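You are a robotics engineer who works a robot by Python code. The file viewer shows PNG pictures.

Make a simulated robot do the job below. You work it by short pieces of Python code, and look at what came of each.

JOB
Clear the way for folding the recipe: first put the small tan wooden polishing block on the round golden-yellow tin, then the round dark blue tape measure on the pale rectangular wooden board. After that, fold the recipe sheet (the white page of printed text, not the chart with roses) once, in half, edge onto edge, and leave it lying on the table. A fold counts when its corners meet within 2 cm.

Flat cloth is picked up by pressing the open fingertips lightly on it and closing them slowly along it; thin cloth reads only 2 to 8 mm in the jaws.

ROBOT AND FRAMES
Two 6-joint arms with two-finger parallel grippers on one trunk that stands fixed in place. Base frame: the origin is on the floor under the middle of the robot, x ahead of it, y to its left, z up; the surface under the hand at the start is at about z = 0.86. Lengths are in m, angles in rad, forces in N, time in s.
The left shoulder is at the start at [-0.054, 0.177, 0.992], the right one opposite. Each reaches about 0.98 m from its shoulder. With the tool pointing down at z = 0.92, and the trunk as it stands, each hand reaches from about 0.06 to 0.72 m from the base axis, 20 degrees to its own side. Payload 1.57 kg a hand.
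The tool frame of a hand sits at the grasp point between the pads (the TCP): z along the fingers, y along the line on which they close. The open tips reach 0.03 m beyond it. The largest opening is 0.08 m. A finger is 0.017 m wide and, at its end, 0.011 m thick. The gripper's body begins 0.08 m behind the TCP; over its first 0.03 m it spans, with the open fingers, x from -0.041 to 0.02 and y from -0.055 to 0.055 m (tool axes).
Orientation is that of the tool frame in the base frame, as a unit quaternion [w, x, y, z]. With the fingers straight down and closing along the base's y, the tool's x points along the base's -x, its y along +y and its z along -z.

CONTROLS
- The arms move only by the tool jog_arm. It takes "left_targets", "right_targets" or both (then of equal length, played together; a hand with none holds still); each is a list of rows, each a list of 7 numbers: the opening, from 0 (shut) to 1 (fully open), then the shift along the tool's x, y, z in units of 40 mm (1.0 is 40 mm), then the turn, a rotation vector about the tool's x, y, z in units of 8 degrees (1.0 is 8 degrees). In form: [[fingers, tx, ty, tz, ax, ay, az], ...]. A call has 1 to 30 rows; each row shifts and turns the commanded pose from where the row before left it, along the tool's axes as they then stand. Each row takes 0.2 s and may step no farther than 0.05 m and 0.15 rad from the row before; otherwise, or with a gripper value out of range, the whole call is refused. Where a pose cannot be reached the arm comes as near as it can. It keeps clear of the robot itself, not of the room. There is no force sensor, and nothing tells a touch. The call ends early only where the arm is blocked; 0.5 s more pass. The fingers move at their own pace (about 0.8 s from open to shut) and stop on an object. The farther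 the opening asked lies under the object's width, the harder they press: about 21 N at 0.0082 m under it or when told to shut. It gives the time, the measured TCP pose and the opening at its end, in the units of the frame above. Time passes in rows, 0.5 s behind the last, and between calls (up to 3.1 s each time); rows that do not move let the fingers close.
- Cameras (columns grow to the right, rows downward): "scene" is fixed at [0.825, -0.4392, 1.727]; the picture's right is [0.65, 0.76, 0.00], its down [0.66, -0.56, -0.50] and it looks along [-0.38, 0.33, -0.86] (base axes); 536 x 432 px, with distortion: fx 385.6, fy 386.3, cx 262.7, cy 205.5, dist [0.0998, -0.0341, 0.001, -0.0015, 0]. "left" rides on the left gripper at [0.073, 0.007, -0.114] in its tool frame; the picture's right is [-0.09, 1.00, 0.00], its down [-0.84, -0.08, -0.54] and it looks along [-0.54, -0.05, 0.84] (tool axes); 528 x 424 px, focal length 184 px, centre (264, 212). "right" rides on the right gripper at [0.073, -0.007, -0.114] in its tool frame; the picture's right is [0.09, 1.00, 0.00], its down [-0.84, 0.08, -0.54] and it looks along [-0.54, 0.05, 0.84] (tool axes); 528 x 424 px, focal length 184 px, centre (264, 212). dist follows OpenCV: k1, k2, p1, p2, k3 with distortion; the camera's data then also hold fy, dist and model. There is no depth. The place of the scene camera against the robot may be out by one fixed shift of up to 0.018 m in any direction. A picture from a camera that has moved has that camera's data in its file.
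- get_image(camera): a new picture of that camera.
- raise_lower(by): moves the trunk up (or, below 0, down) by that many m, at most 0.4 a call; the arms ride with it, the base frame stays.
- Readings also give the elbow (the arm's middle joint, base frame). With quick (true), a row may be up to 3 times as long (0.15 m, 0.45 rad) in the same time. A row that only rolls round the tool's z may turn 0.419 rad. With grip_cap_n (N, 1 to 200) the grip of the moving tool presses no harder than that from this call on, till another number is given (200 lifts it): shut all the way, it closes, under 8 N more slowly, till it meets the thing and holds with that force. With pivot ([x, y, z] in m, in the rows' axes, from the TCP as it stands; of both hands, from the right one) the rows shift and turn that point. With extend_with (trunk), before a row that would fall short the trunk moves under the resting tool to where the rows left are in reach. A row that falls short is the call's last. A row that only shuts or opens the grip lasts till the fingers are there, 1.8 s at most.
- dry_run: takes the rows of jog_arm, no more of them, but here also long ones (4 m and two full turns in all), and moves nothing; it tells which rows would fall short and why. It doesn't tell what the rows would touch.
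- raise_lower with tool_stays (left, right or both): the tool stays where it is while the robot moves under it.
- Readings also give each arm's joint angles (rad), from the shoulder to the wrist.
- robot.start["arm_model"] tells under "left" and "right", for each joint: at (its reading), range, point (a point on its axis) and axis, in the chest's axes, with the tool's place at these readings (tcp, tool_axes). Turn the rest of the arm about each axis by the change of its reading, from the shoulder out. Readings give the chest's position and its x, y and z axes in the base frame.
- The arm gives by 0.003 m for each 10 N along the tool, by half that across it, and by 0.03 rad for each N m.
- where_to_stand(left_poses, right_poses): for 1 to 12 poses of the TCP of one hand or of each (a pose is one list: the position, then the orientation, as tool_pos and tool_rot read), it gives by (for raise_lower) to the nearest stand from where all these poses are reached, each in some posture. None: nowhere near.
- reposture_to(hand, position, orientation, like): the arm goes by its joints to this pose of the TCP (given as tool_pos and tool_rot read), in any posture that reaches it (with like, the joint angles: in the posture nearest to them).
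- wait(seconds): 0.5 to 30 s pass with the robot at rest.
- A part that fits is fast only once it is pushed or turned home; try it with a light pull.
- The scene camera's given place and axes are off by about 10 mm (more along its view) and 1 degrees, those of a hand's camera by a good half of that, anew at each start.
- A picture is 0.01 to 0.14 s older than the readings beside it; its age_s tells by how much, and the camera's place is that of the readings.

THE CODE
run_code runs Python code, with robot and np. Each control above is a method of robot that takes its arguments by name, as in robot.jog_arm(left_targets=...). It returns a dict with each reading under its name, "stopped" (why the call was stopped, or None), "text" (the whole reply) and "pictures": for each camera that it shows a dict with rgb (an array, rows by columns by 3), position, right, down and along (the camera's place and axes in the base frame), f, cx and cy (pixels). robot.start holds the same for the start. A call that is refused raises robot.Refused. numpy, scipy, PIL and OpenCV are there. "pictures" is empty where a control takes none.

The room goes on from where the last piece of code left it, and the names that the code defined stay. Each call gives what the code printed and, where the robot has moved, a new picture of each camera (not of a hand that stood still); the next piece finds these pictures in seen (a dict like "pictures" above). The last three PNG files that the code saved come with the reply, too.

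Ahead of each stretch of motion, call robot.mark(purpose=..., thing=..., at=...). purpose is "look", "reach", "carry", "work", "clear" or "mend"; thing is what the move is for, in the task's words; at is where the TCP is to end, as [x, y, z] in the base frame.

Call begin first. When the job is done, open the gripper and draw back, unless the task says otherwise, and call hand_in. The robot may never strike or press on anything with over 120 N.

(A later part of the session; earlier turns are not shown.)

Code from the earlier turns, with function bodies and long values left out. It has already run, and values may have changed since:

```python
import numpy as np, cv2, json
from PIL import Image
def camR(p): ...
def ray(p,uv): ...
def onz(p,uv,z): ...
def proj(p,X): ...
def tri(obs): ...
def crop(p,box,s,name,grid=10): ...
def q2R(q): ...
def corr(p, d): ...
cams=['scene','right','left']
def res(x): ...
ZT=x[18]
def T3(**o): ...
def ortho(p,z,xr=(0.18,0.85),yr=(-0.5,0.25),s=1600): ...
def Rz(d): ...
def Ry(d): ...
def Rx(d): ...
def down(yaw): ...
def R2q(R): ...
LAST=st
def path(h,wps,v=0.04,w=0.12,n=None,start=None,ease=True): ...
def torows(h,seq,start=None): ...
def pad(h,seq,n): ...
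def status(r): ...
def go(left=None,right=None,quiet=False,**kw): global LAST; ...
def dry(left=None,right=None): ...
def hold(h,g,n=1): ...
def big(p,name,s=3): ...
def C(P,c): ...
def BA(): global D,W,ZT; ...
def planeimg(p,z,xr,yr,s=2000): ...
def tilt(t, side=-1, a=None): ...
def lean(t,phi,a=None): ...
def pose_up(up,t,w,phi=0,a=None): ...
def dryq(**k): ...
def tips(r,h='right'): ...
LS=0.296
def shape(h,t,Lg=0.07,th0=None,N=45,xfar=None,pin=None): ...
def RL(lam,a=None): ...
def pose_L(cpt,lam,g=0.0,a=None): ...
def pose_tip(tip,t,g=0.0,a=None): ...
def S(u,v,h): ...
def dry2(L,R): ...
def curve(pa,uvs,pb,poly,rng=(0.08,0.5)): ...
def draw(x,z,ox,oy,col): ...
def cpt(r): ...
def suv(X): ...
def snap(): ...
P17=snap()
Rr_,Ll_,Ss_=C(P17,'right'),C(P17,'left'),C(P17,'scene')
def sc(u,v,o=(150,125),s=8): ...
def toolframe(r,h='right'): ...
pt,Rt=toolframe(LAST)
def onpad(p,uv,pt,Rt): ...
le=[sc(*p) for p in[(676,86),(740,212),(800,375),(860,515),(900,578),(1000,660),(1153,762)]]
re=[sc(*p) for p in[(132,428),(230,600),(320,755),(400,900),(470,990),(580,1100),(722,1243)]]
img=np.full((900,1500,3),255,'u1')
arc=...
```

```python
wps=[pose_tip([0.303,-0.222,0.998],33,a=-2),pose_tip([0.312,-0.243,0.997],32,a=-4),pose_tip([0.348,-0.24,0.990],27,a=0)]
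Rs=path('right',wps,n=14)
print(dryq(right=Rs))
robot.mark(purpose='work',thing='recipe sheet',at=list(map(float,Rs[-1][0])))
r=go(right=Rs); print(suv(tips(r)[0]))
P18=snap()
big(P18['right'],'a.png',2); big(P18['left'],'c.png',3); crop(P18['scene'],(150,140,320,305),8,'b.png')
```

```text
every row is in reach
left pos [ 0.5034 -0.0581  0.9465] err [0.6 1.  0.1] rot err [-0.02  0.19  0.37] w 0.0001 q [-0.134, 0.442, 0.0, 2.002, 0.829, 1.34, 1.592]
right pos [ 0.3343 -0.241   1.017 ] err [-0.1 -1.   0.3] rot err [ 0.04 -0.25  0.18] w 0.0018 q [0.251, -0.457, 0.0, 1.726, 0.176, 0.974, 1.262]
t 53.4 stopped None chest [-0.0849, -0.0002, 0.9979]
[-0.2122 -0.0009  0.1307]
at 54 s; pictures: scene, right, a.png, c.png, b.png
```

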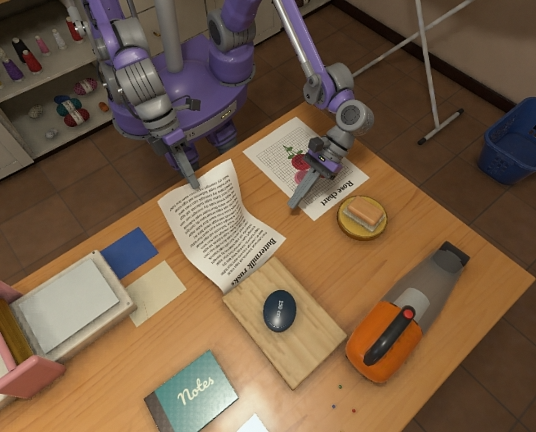

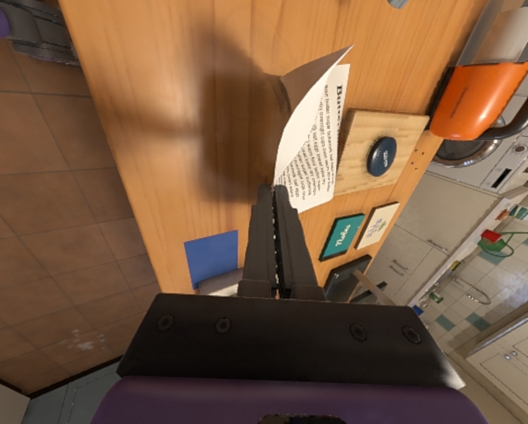

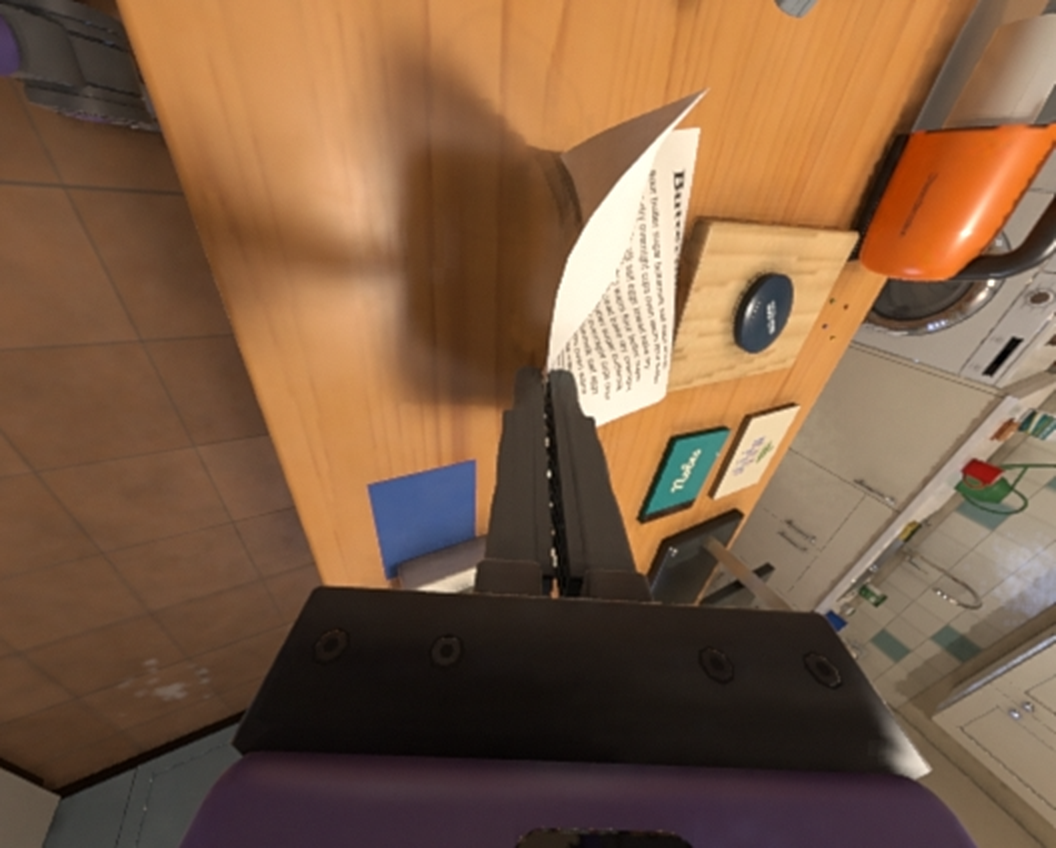

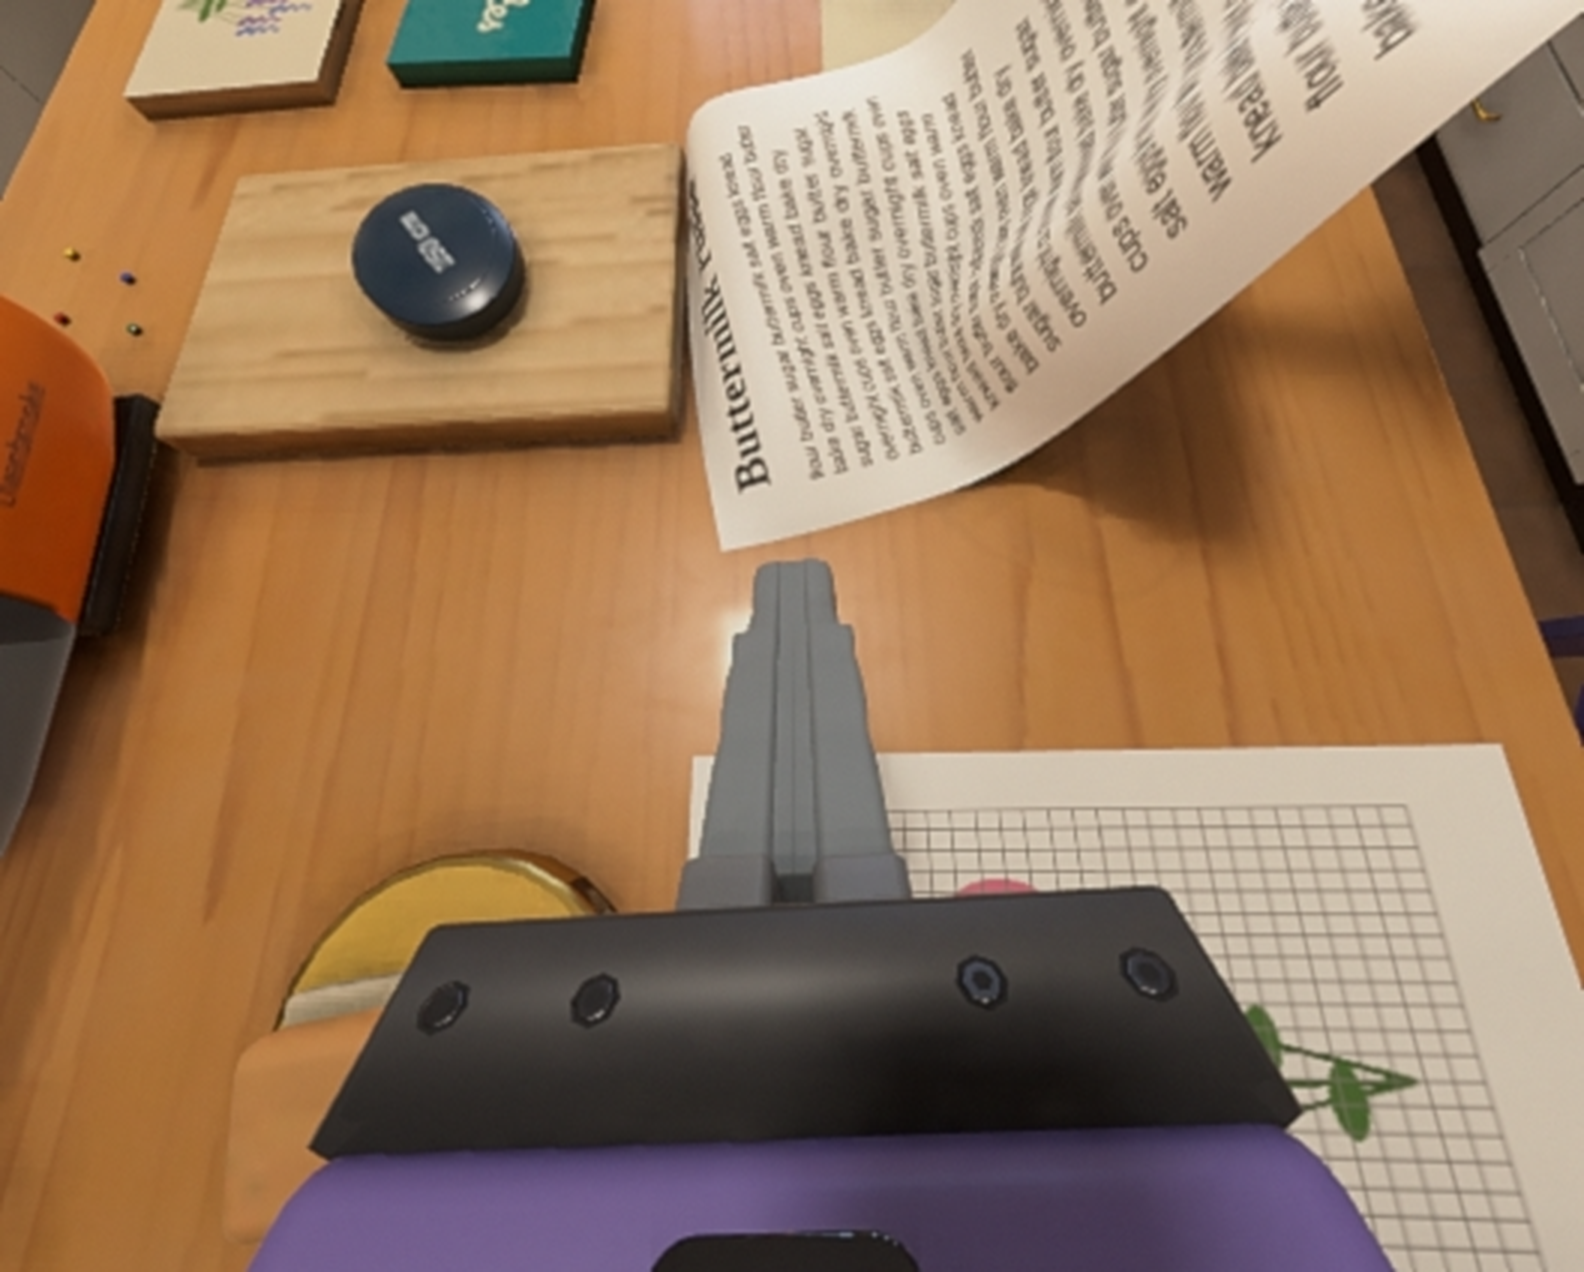

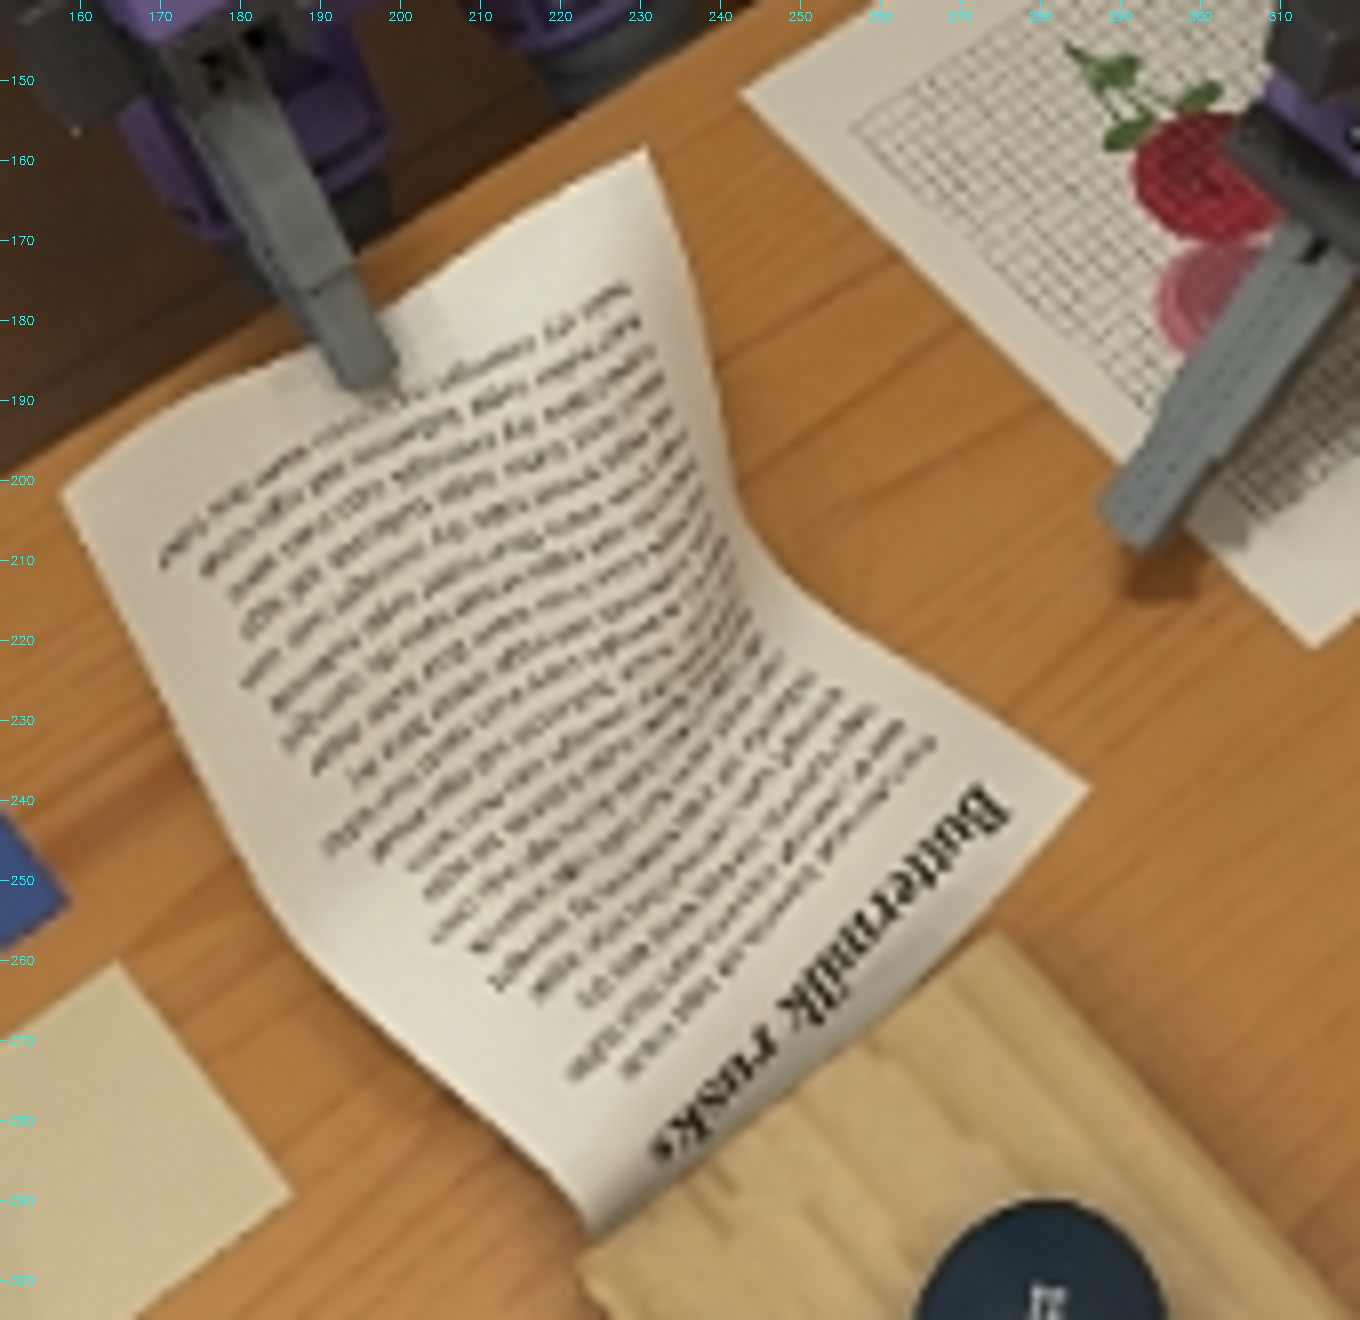

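```python
Rs=path('right',[pose_tip([0.30,-0.24,0.975],33,a=0)],n=6)
print(dryq(right=Rs))
robot.mark(purpose='mend',thing='recipe sheet',at=list(map(float,Rs[-1][0])))
r=go(right=Rs); P19=snap()
r=go(right=hold('right',0.0,1),grip_cap_n=2); P20=snap()
def pair(Pa,Pb,c,box,s,name):
    im=np.hstack([P[c]['rgb'][box[1]:box[3],box[0]:box[2]] for P in(Pa,Pb)]); Image.fromarray(im).resize((im.shape[1]*s,im.shape[0]*s),Image.BICUBIC).save(name)
pair(P19,P20,'scene',(140,140,300,305),5,'b.png'); pair(P19,P20,'right',(190,10,400,260),4,'a.png'); pair(P19,P20,'left',(200,0,528,230),2,'c.png')
```

```text
every row is in reach
left pos [ 0.5032 -0.058   0.9466] err [0.4 1.1 0.2] rot err [-0.02  0.19  0.37] w 0.0001 q [-0.134, 0.442, 0.0, 2.002, 0.829, 1.34, 1.592]
right pos [ 0.2849 -0.242   1.0011] err [ 1.2 -2.   0.9] rot err [ 0.16 -0.28  0.3 ] w 0.0018 q [0.339, -0.67, 0.0, 1.724, 0.291, 0.901, 1.124]
t 55.7 stopped None chest [-0.0851, -0.0002, 0.9979]
left pos [ 0.5032 -0.0581  0.9466] err [0.4 1.  0.2] rot err [-0.02  0.19  0.37] w 0.0001 q [-0.134, 0.442, 0.0, 2.002, 0.829, 1.34, 1.592]
right pos [ 0.2846 -0.2419  1.0009] err [ 0.9 -1.9  0.7] rot err [ 0.16 -0.28  0.3 ] w 0.0018 q [0.339, -0.672, 0.0, 1.723, 0.291, 0.901, 1.124]
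t 56.5 stopped None chest [-0.0851, -0.0002, 0.9978]
at 57 s; pictures: scene, right, b.png, a.png, c.png
```

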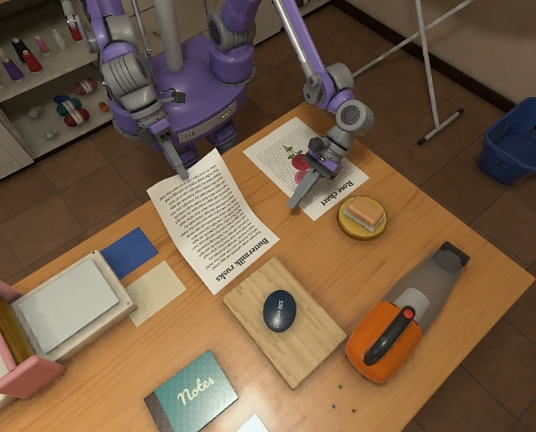

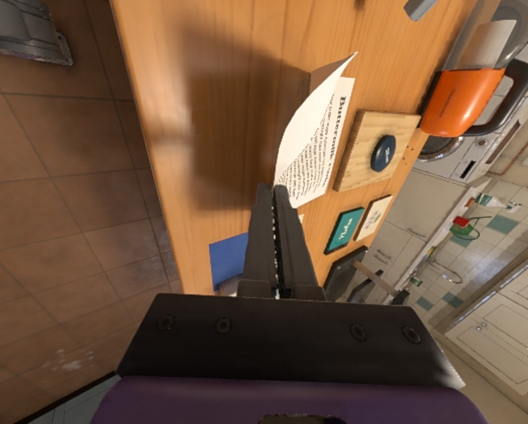

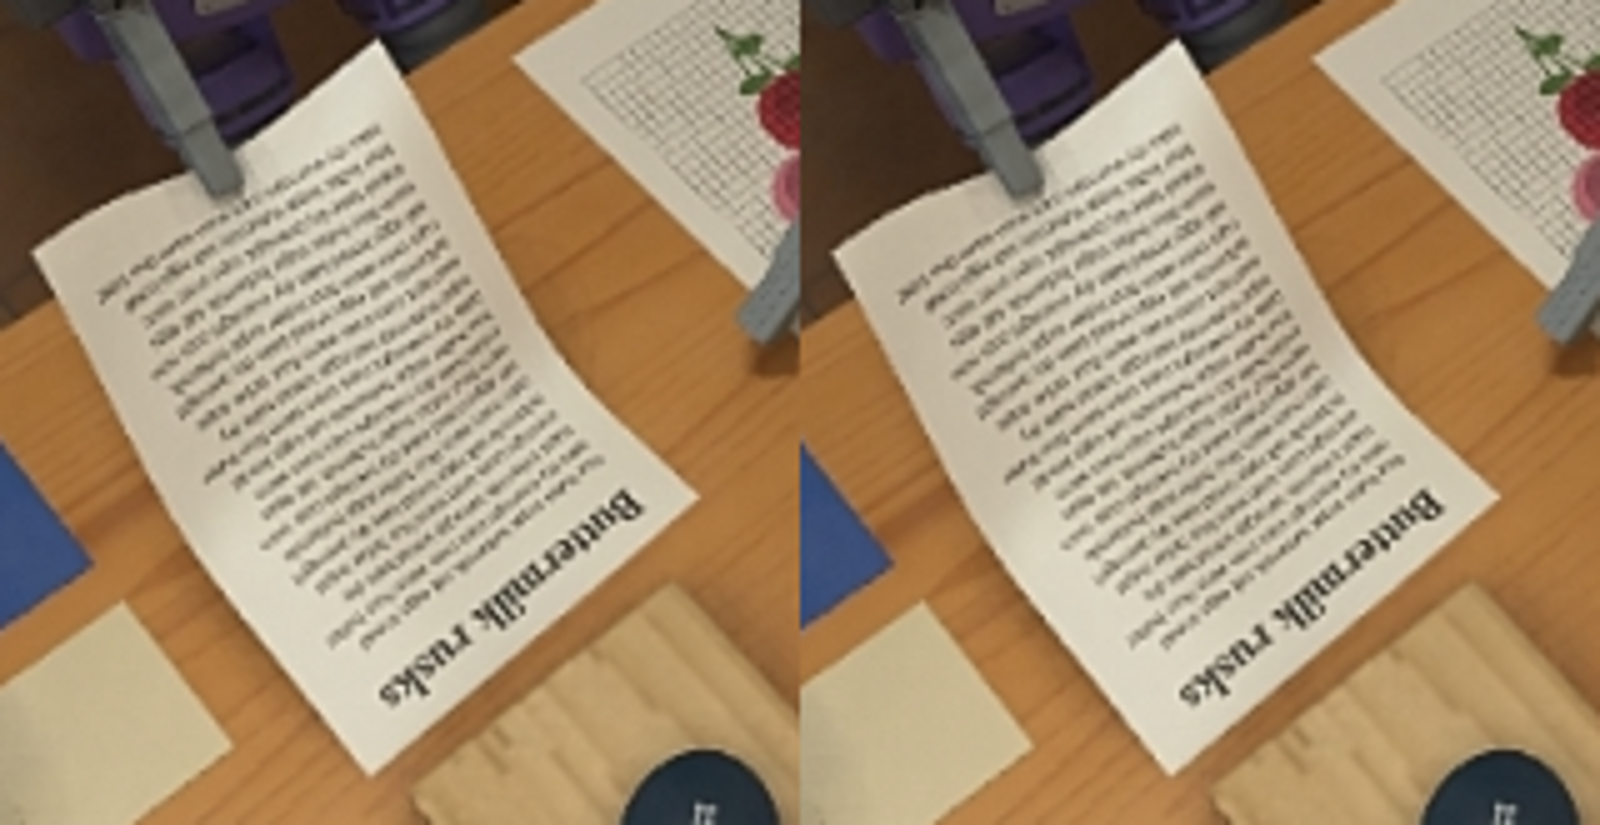

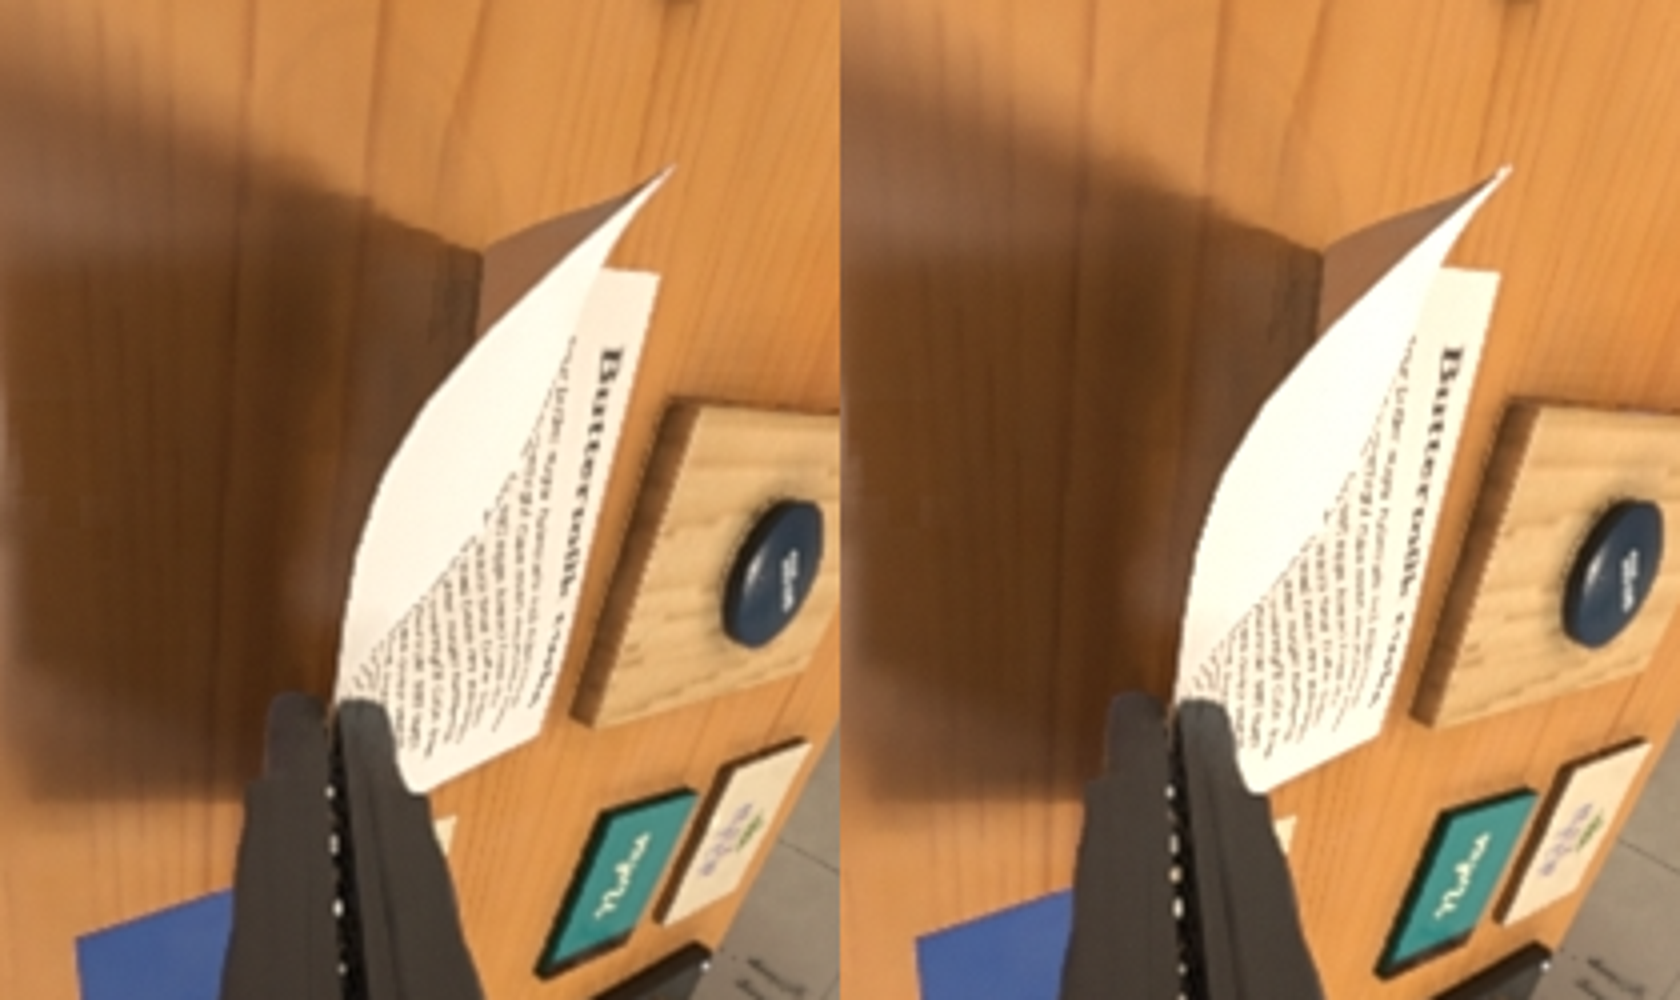

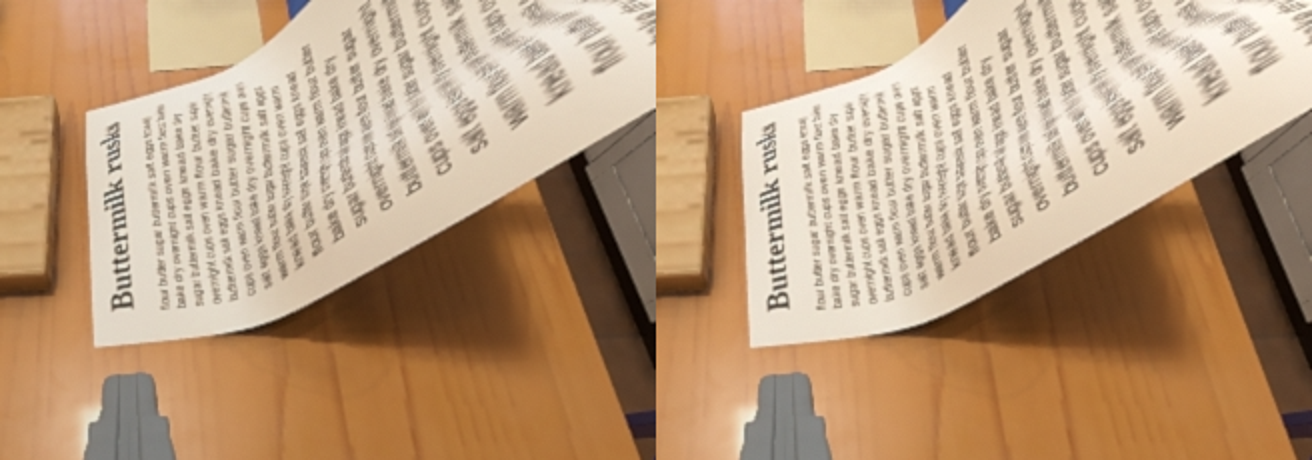

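```python
Ll_,Ss_=C(P20,'left'),C(P20,'scene')
print('FL',onz(Ss_,np.array((140+699/5,140+497/5)),ZT),onz(Ll_,np.array((200+95/2,346/2)),ZT),'FR',onz(Ss_,np.array((140+371/5,140+776/5)),ZT),onz(Ll_,np.array((200+86/2,112/2)),ZT))
img=np.full((700,1500,3),255,'u1')
arcs=[[(-0.225,0.125,33),(-0.195,0.17,35),(-0.165,0.205,33),(-0.135,0.22,20),(-0.105,0.215,0),(-0.085,0.19,-20),(-0.07,0.15,-30),(-0.055,0.11,-30),(-0.04,0.07,-30),(-0.028,0.045,-30),(-0.022,0.032,-30)]]
for Lg,ox in((0.065,0),(0.09,750)):
    a=None
    for u,h,t in arcs[0]:
        x,z,a,k=shape(h,t,Lg,a,xfar=-u); draw(x+u,z,ox,650,(0,0,200))
        w=1/Lg**3; H=4e6*(x[-1]+u); Nn=-4e6*np.minimum(z[1:],0).sum()
        print(Lg,u,h,t,'k0 %.0f kmax %.0f'%(k[0],k.max()),'H/W %.2f N/W %.2f'%(H/(w*LS),Nn/(w*LS)),'end ang %.0f'%np.degrees(a[-1]))
Image.fromarray(img).save('a.png')
print(dryq(right=[pose_tip(S(u,0,h),t) for u,h,t in arcs[0]]))
```

```text
FL [ 0.5311 -0.1363  0.8597] [ 0.5308 -0.1368  0.8597] FR [ 0.5403 -0.3451  0.8597] [ 0.5406 -0.3441  0.8597]
0.065 -0.225 0.125 33 k0 -4 kmax 8 H/W -0.15 N/W 0.39 end ang -0
0.065 -0.195 0.17 35 k0 -9 kmax 8 H/W -0.16 N/W 0.22 end ang -0
0.065 -0.165 0.205 33 k0 -11 kmax 8 H/W -0.09 N/W 0.20 end ang -12
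0.065 -0.135 0.22 20 k0 -8 kmax 9 H/W -0.01 N/W 0.25 end ang -13
0.065 -0.105 0.215 0 k0 -2 kmax 12 H/W 0.07 N/W 0.31 end ang -2
0.065 -0.085 0.19 -20 k0 0 kmax 16 H/W 0.15 N/W 0.49 end ang 0
0.065 -0.07 0.15 -30 k0 -7 kmax 24 H/W 0.23 N/W 0.80 end ang 0
0.065 -0.055 0.11 -30 k0 -21 kmax 34 H/W 0.22 N/W 1.15 end ang 0
0.065 -0.04 0.07 -30 k0 -34 kmax 45 H/W 0.07 N/W 1.44 end ang -0
0.065 -0.028 0.045 -30 k0 -40 kmax 50 H/W -0.08 N/W 1.52 end ang -0
0.065 -0.022 0.032 -30 k0 -43 kmax 53 H/W -0.16 N/W 1.54 end ang 0
0.09 -0.225 0.125 33 k0 -4 kmax 8 H/W 0.16 N/W 0.56 end ang -0
0.09 -0.195 0.17 35 k0 -7 kmax 8 H/W 0.10 N/W 0.40 end ang -1
0.09 -0.165 0.205 33 k0 -9 kmax 8 H/W 0.17 N/W 0.46 end ang -14
0.09 -0.135 0.22 20 k0 -7 kmax 9 H/W 0.21 N/W 0.53 end ang -16
0.09 -0.105 0.215 0 k0 -5 kmax 11 H/W 0.25 N/W 0.58 end ang -8
0.09 -0.085 0.19 -20 k0 -3 kmax 14 H/W 0.31 N/W 0.72 end ang 0
0.09 -0.07 0.15 -30 k0 -10 kmax 21 H/W 0.43 N/W 1.26 end ang -0
0.09 -0.055 0.11 -30 k0 -24 kmax 32 H/W 0.38 N/W 2.01 end ang 0
0.09 -0.04 0.07 -30 k0 -37 kmax 42 H/W 0.01 N/W 2.66 end ang -0
0.09 -0.028 0.045 -30 k0 -43 kmax 48 H/W -0.35 N/W 2.85 end ang -0
0.09 -0.022 0.032 -30 k0 -46 kmax 50 H/W -0.55 N/W 2.87 end ang 0
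every row is in reach
at 57 s; pictures: scene, a.png
```

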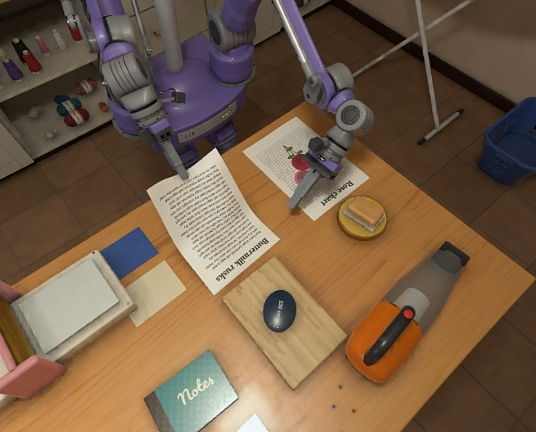

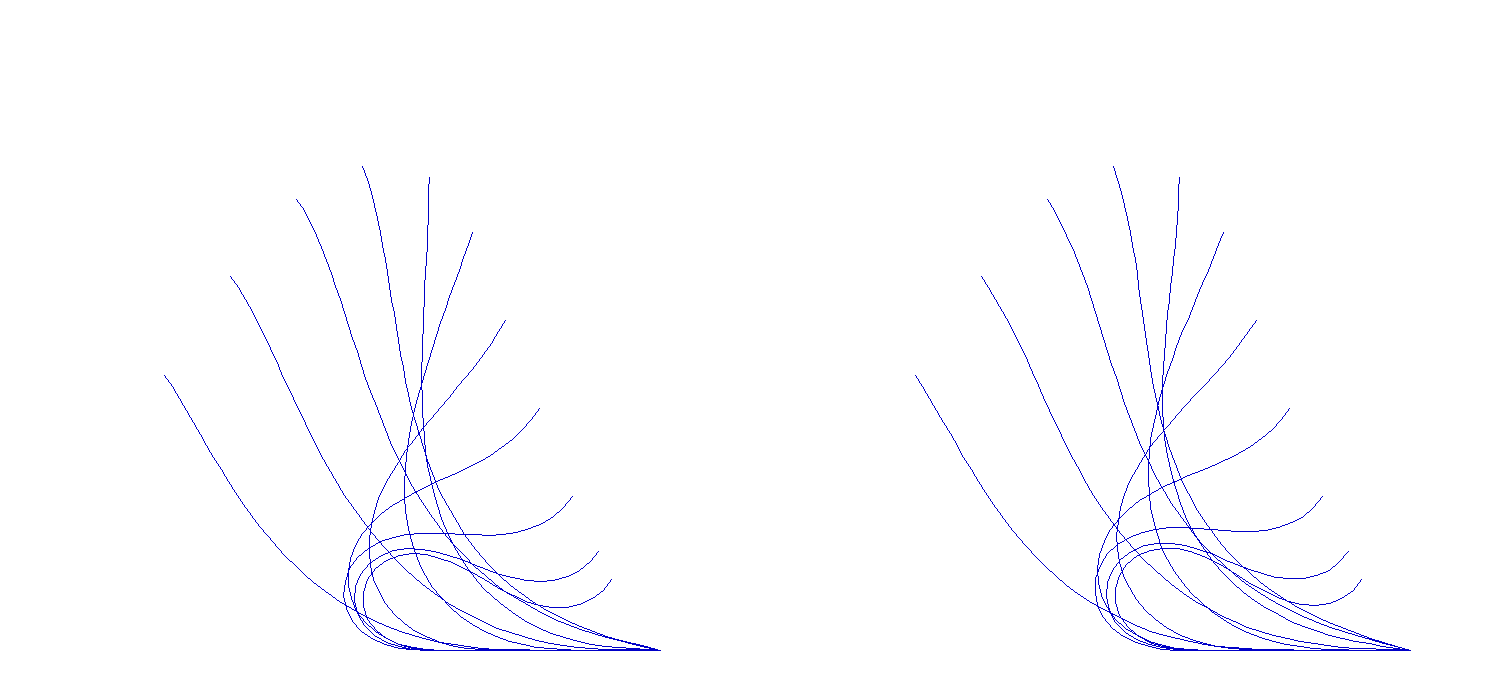

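```python
wps=[pose_tip([0.335,-0.241,0.86+0.165],38),pose_tip([0.378,-0.241,0.86+0.205],40)]
Rs=path('right',wps,n=9)
print(dryq(right=Rs))
robot.mark(purpose='work',thing='recipe sheet',at=list(map(float,Rs[-1][0])))
r=go(right=Rs,grip_cap_n=8); print(suv(tips(r)[0]))
P21=snap()
big(P21['right'],'a.png',2); big(P21['left'],'c.png',2); crop(P21['scene'],(140,130,320,305),7,'b.png')
```

```text
every row is in reach
left pos [ 0.5033 -0.0581  0.9465] err [0.5 1.  0.1] rot err [-0.02  0.19  0.37] w 0.0001 q [-0.134, 0.442, 0.0, 2.002, 0.829, 1.34, 1.592]
right pos [ 0.3588 -0.2434  1.089 ] err [ 0.1 -2.4  1. ] rot err [ 0.17 -0.13  0.24] w 0.0018 q [0.283, -0.538, 0.0, 1.555, 0.311, 0.775, 1.152]
t 58.7 stopped None chest [-0.085, -0.0002, 0.9979]
[-0.1822 -0.0033  0.2066]
at 59 s; pictures: scene, right, a.png, c.png, b.png
```

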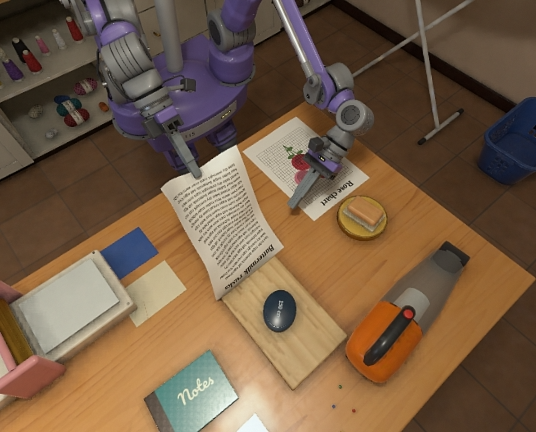

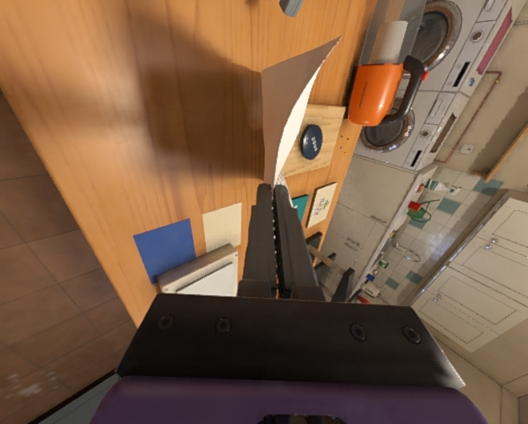

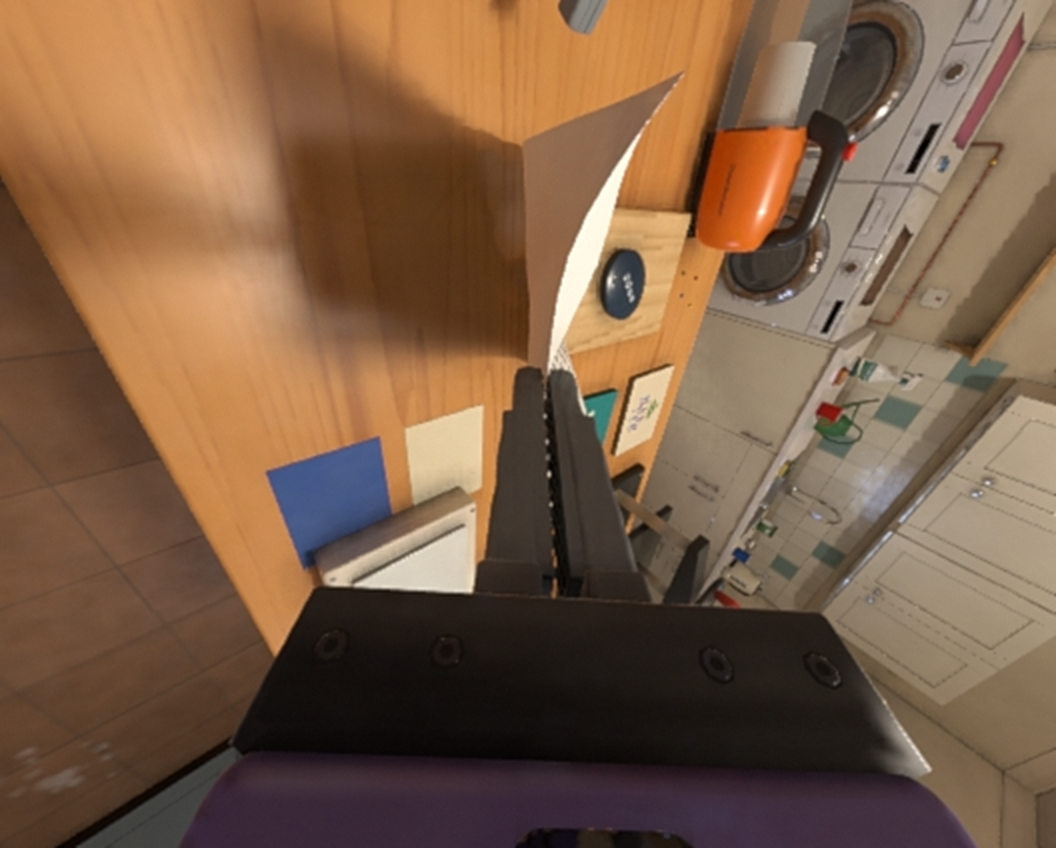

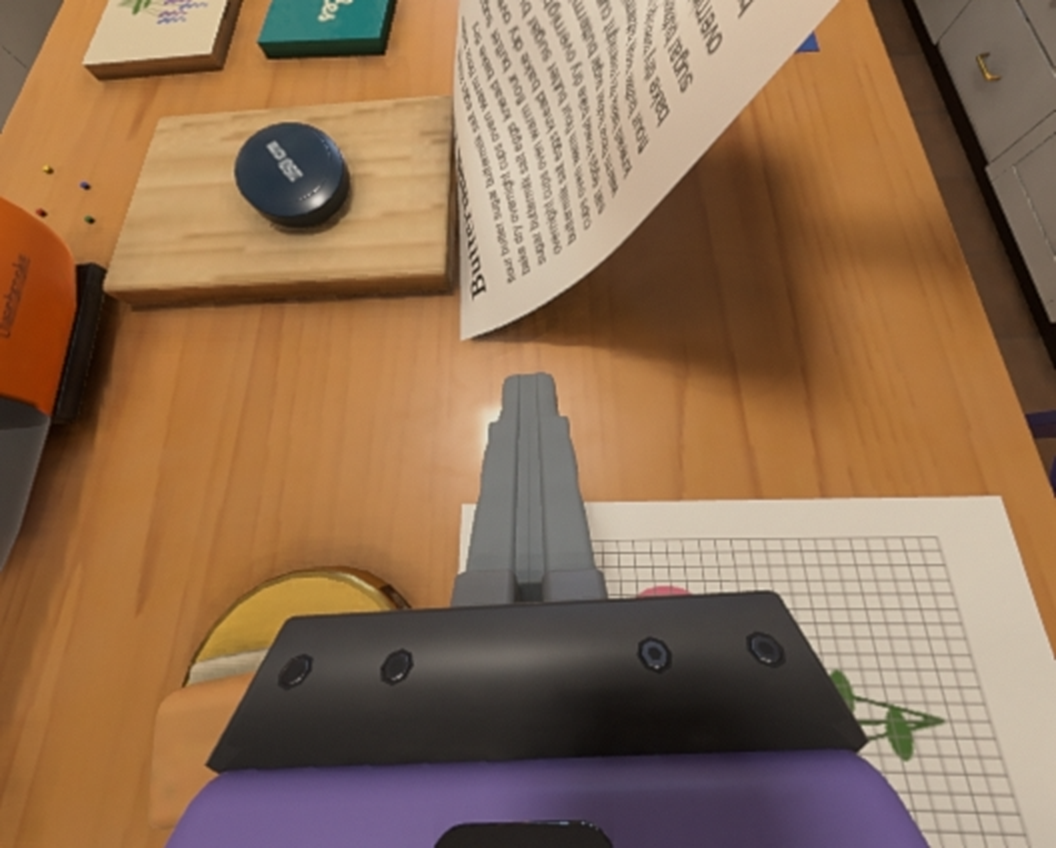

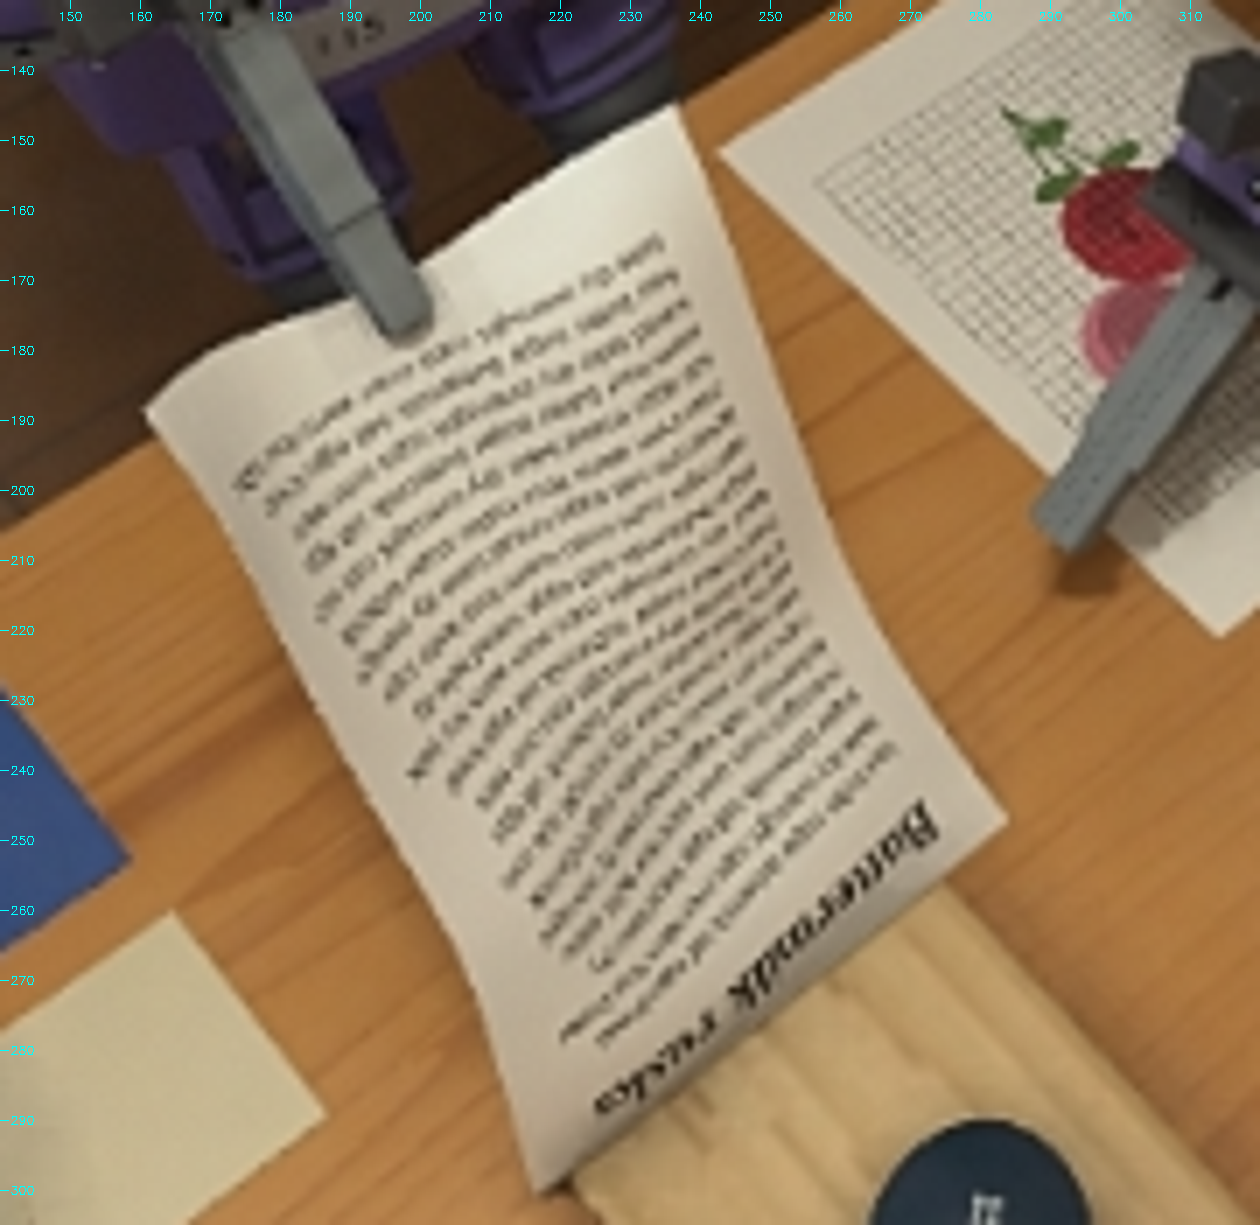

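```python
LAM=62
wps=[pose_tip(S(-0.212,0,0.155),42),pose_tip(S(-0.252,0,0.085),45)]
Rs=path('right',wps,n=11)
Ls=path('left',[pose_L(S(-0.075,0.13,0.055),55),pose_L(S(-0.10,0.06,0.035),LAM),pose_L(S(-0.108,0.04,0.018),LAM)],n=11)
Ls=hold('left',0,4)+Ls
print(dryq(right=pad('right',Rs,15),left=Ls))
arc=[(-0.215,0.118,38),(-0.17,0.14,24),(-0.12,0.14,3),(-0.08,0.122,-16),(-0.05,0.095,-28)]
print(dry2([Ls[-1]]+[pose_L(S(-0.108,0.04,-0.003),LAM)]*5,[Rs[-1]]+[pose_tip(S(u,0,h),t) for u,h,t in arc]))
```

```text
every row is in reach
every row is in reach
at 59 s; pictures: scene
```

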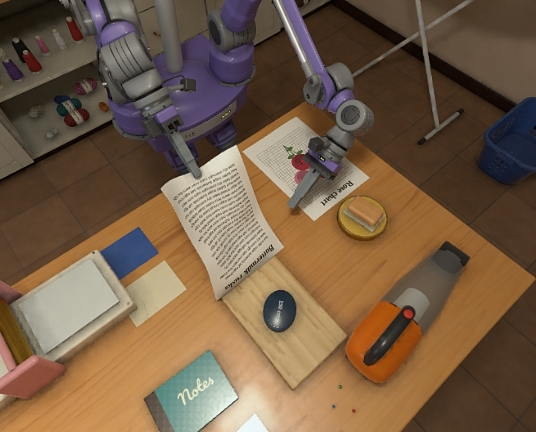

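```python
robot.mark(purpose='work',thing='recipe sheet',at=list(map(float,Ls[-1][0])))
r=go(right=Rs,left=Ls); print(suv(tips(r)[0]),suv(cpt(r)))
P22=snap()
big(P22['right'],'a.png',2); big(P22['left'],'c.png',2); crop(P22['scene'],(140,130,340,305),7,'b.png')
```

```text
left pos [ 0.454  -0.1774  0.899 ] err [ 1.   0.1 -0.6] rot err [-0.23 -0.03  0.11] w 0.0001 q [-0.305, 0.572, 0.0, 2.285, 1.059, 1.234, 1.593]
right pos [ 0.2889 -0.2415  0.9667] err [ 1.1 -1.5  0.5] rot err [ 0.16 -0.3   0.24] w 0.0018 q [0.377, -0.688, 0.0, 1.93, 0.466, 0.73, 0.979]
t 62.3 stopped None chest [-0.085, -0.0002, 0.9979]
[-0.2501 -0.0013  0.0862] [-0.1069  0.04    0.0175]
at 63 s; pictures: scene, right, left, a.png, c.png, b.png
```

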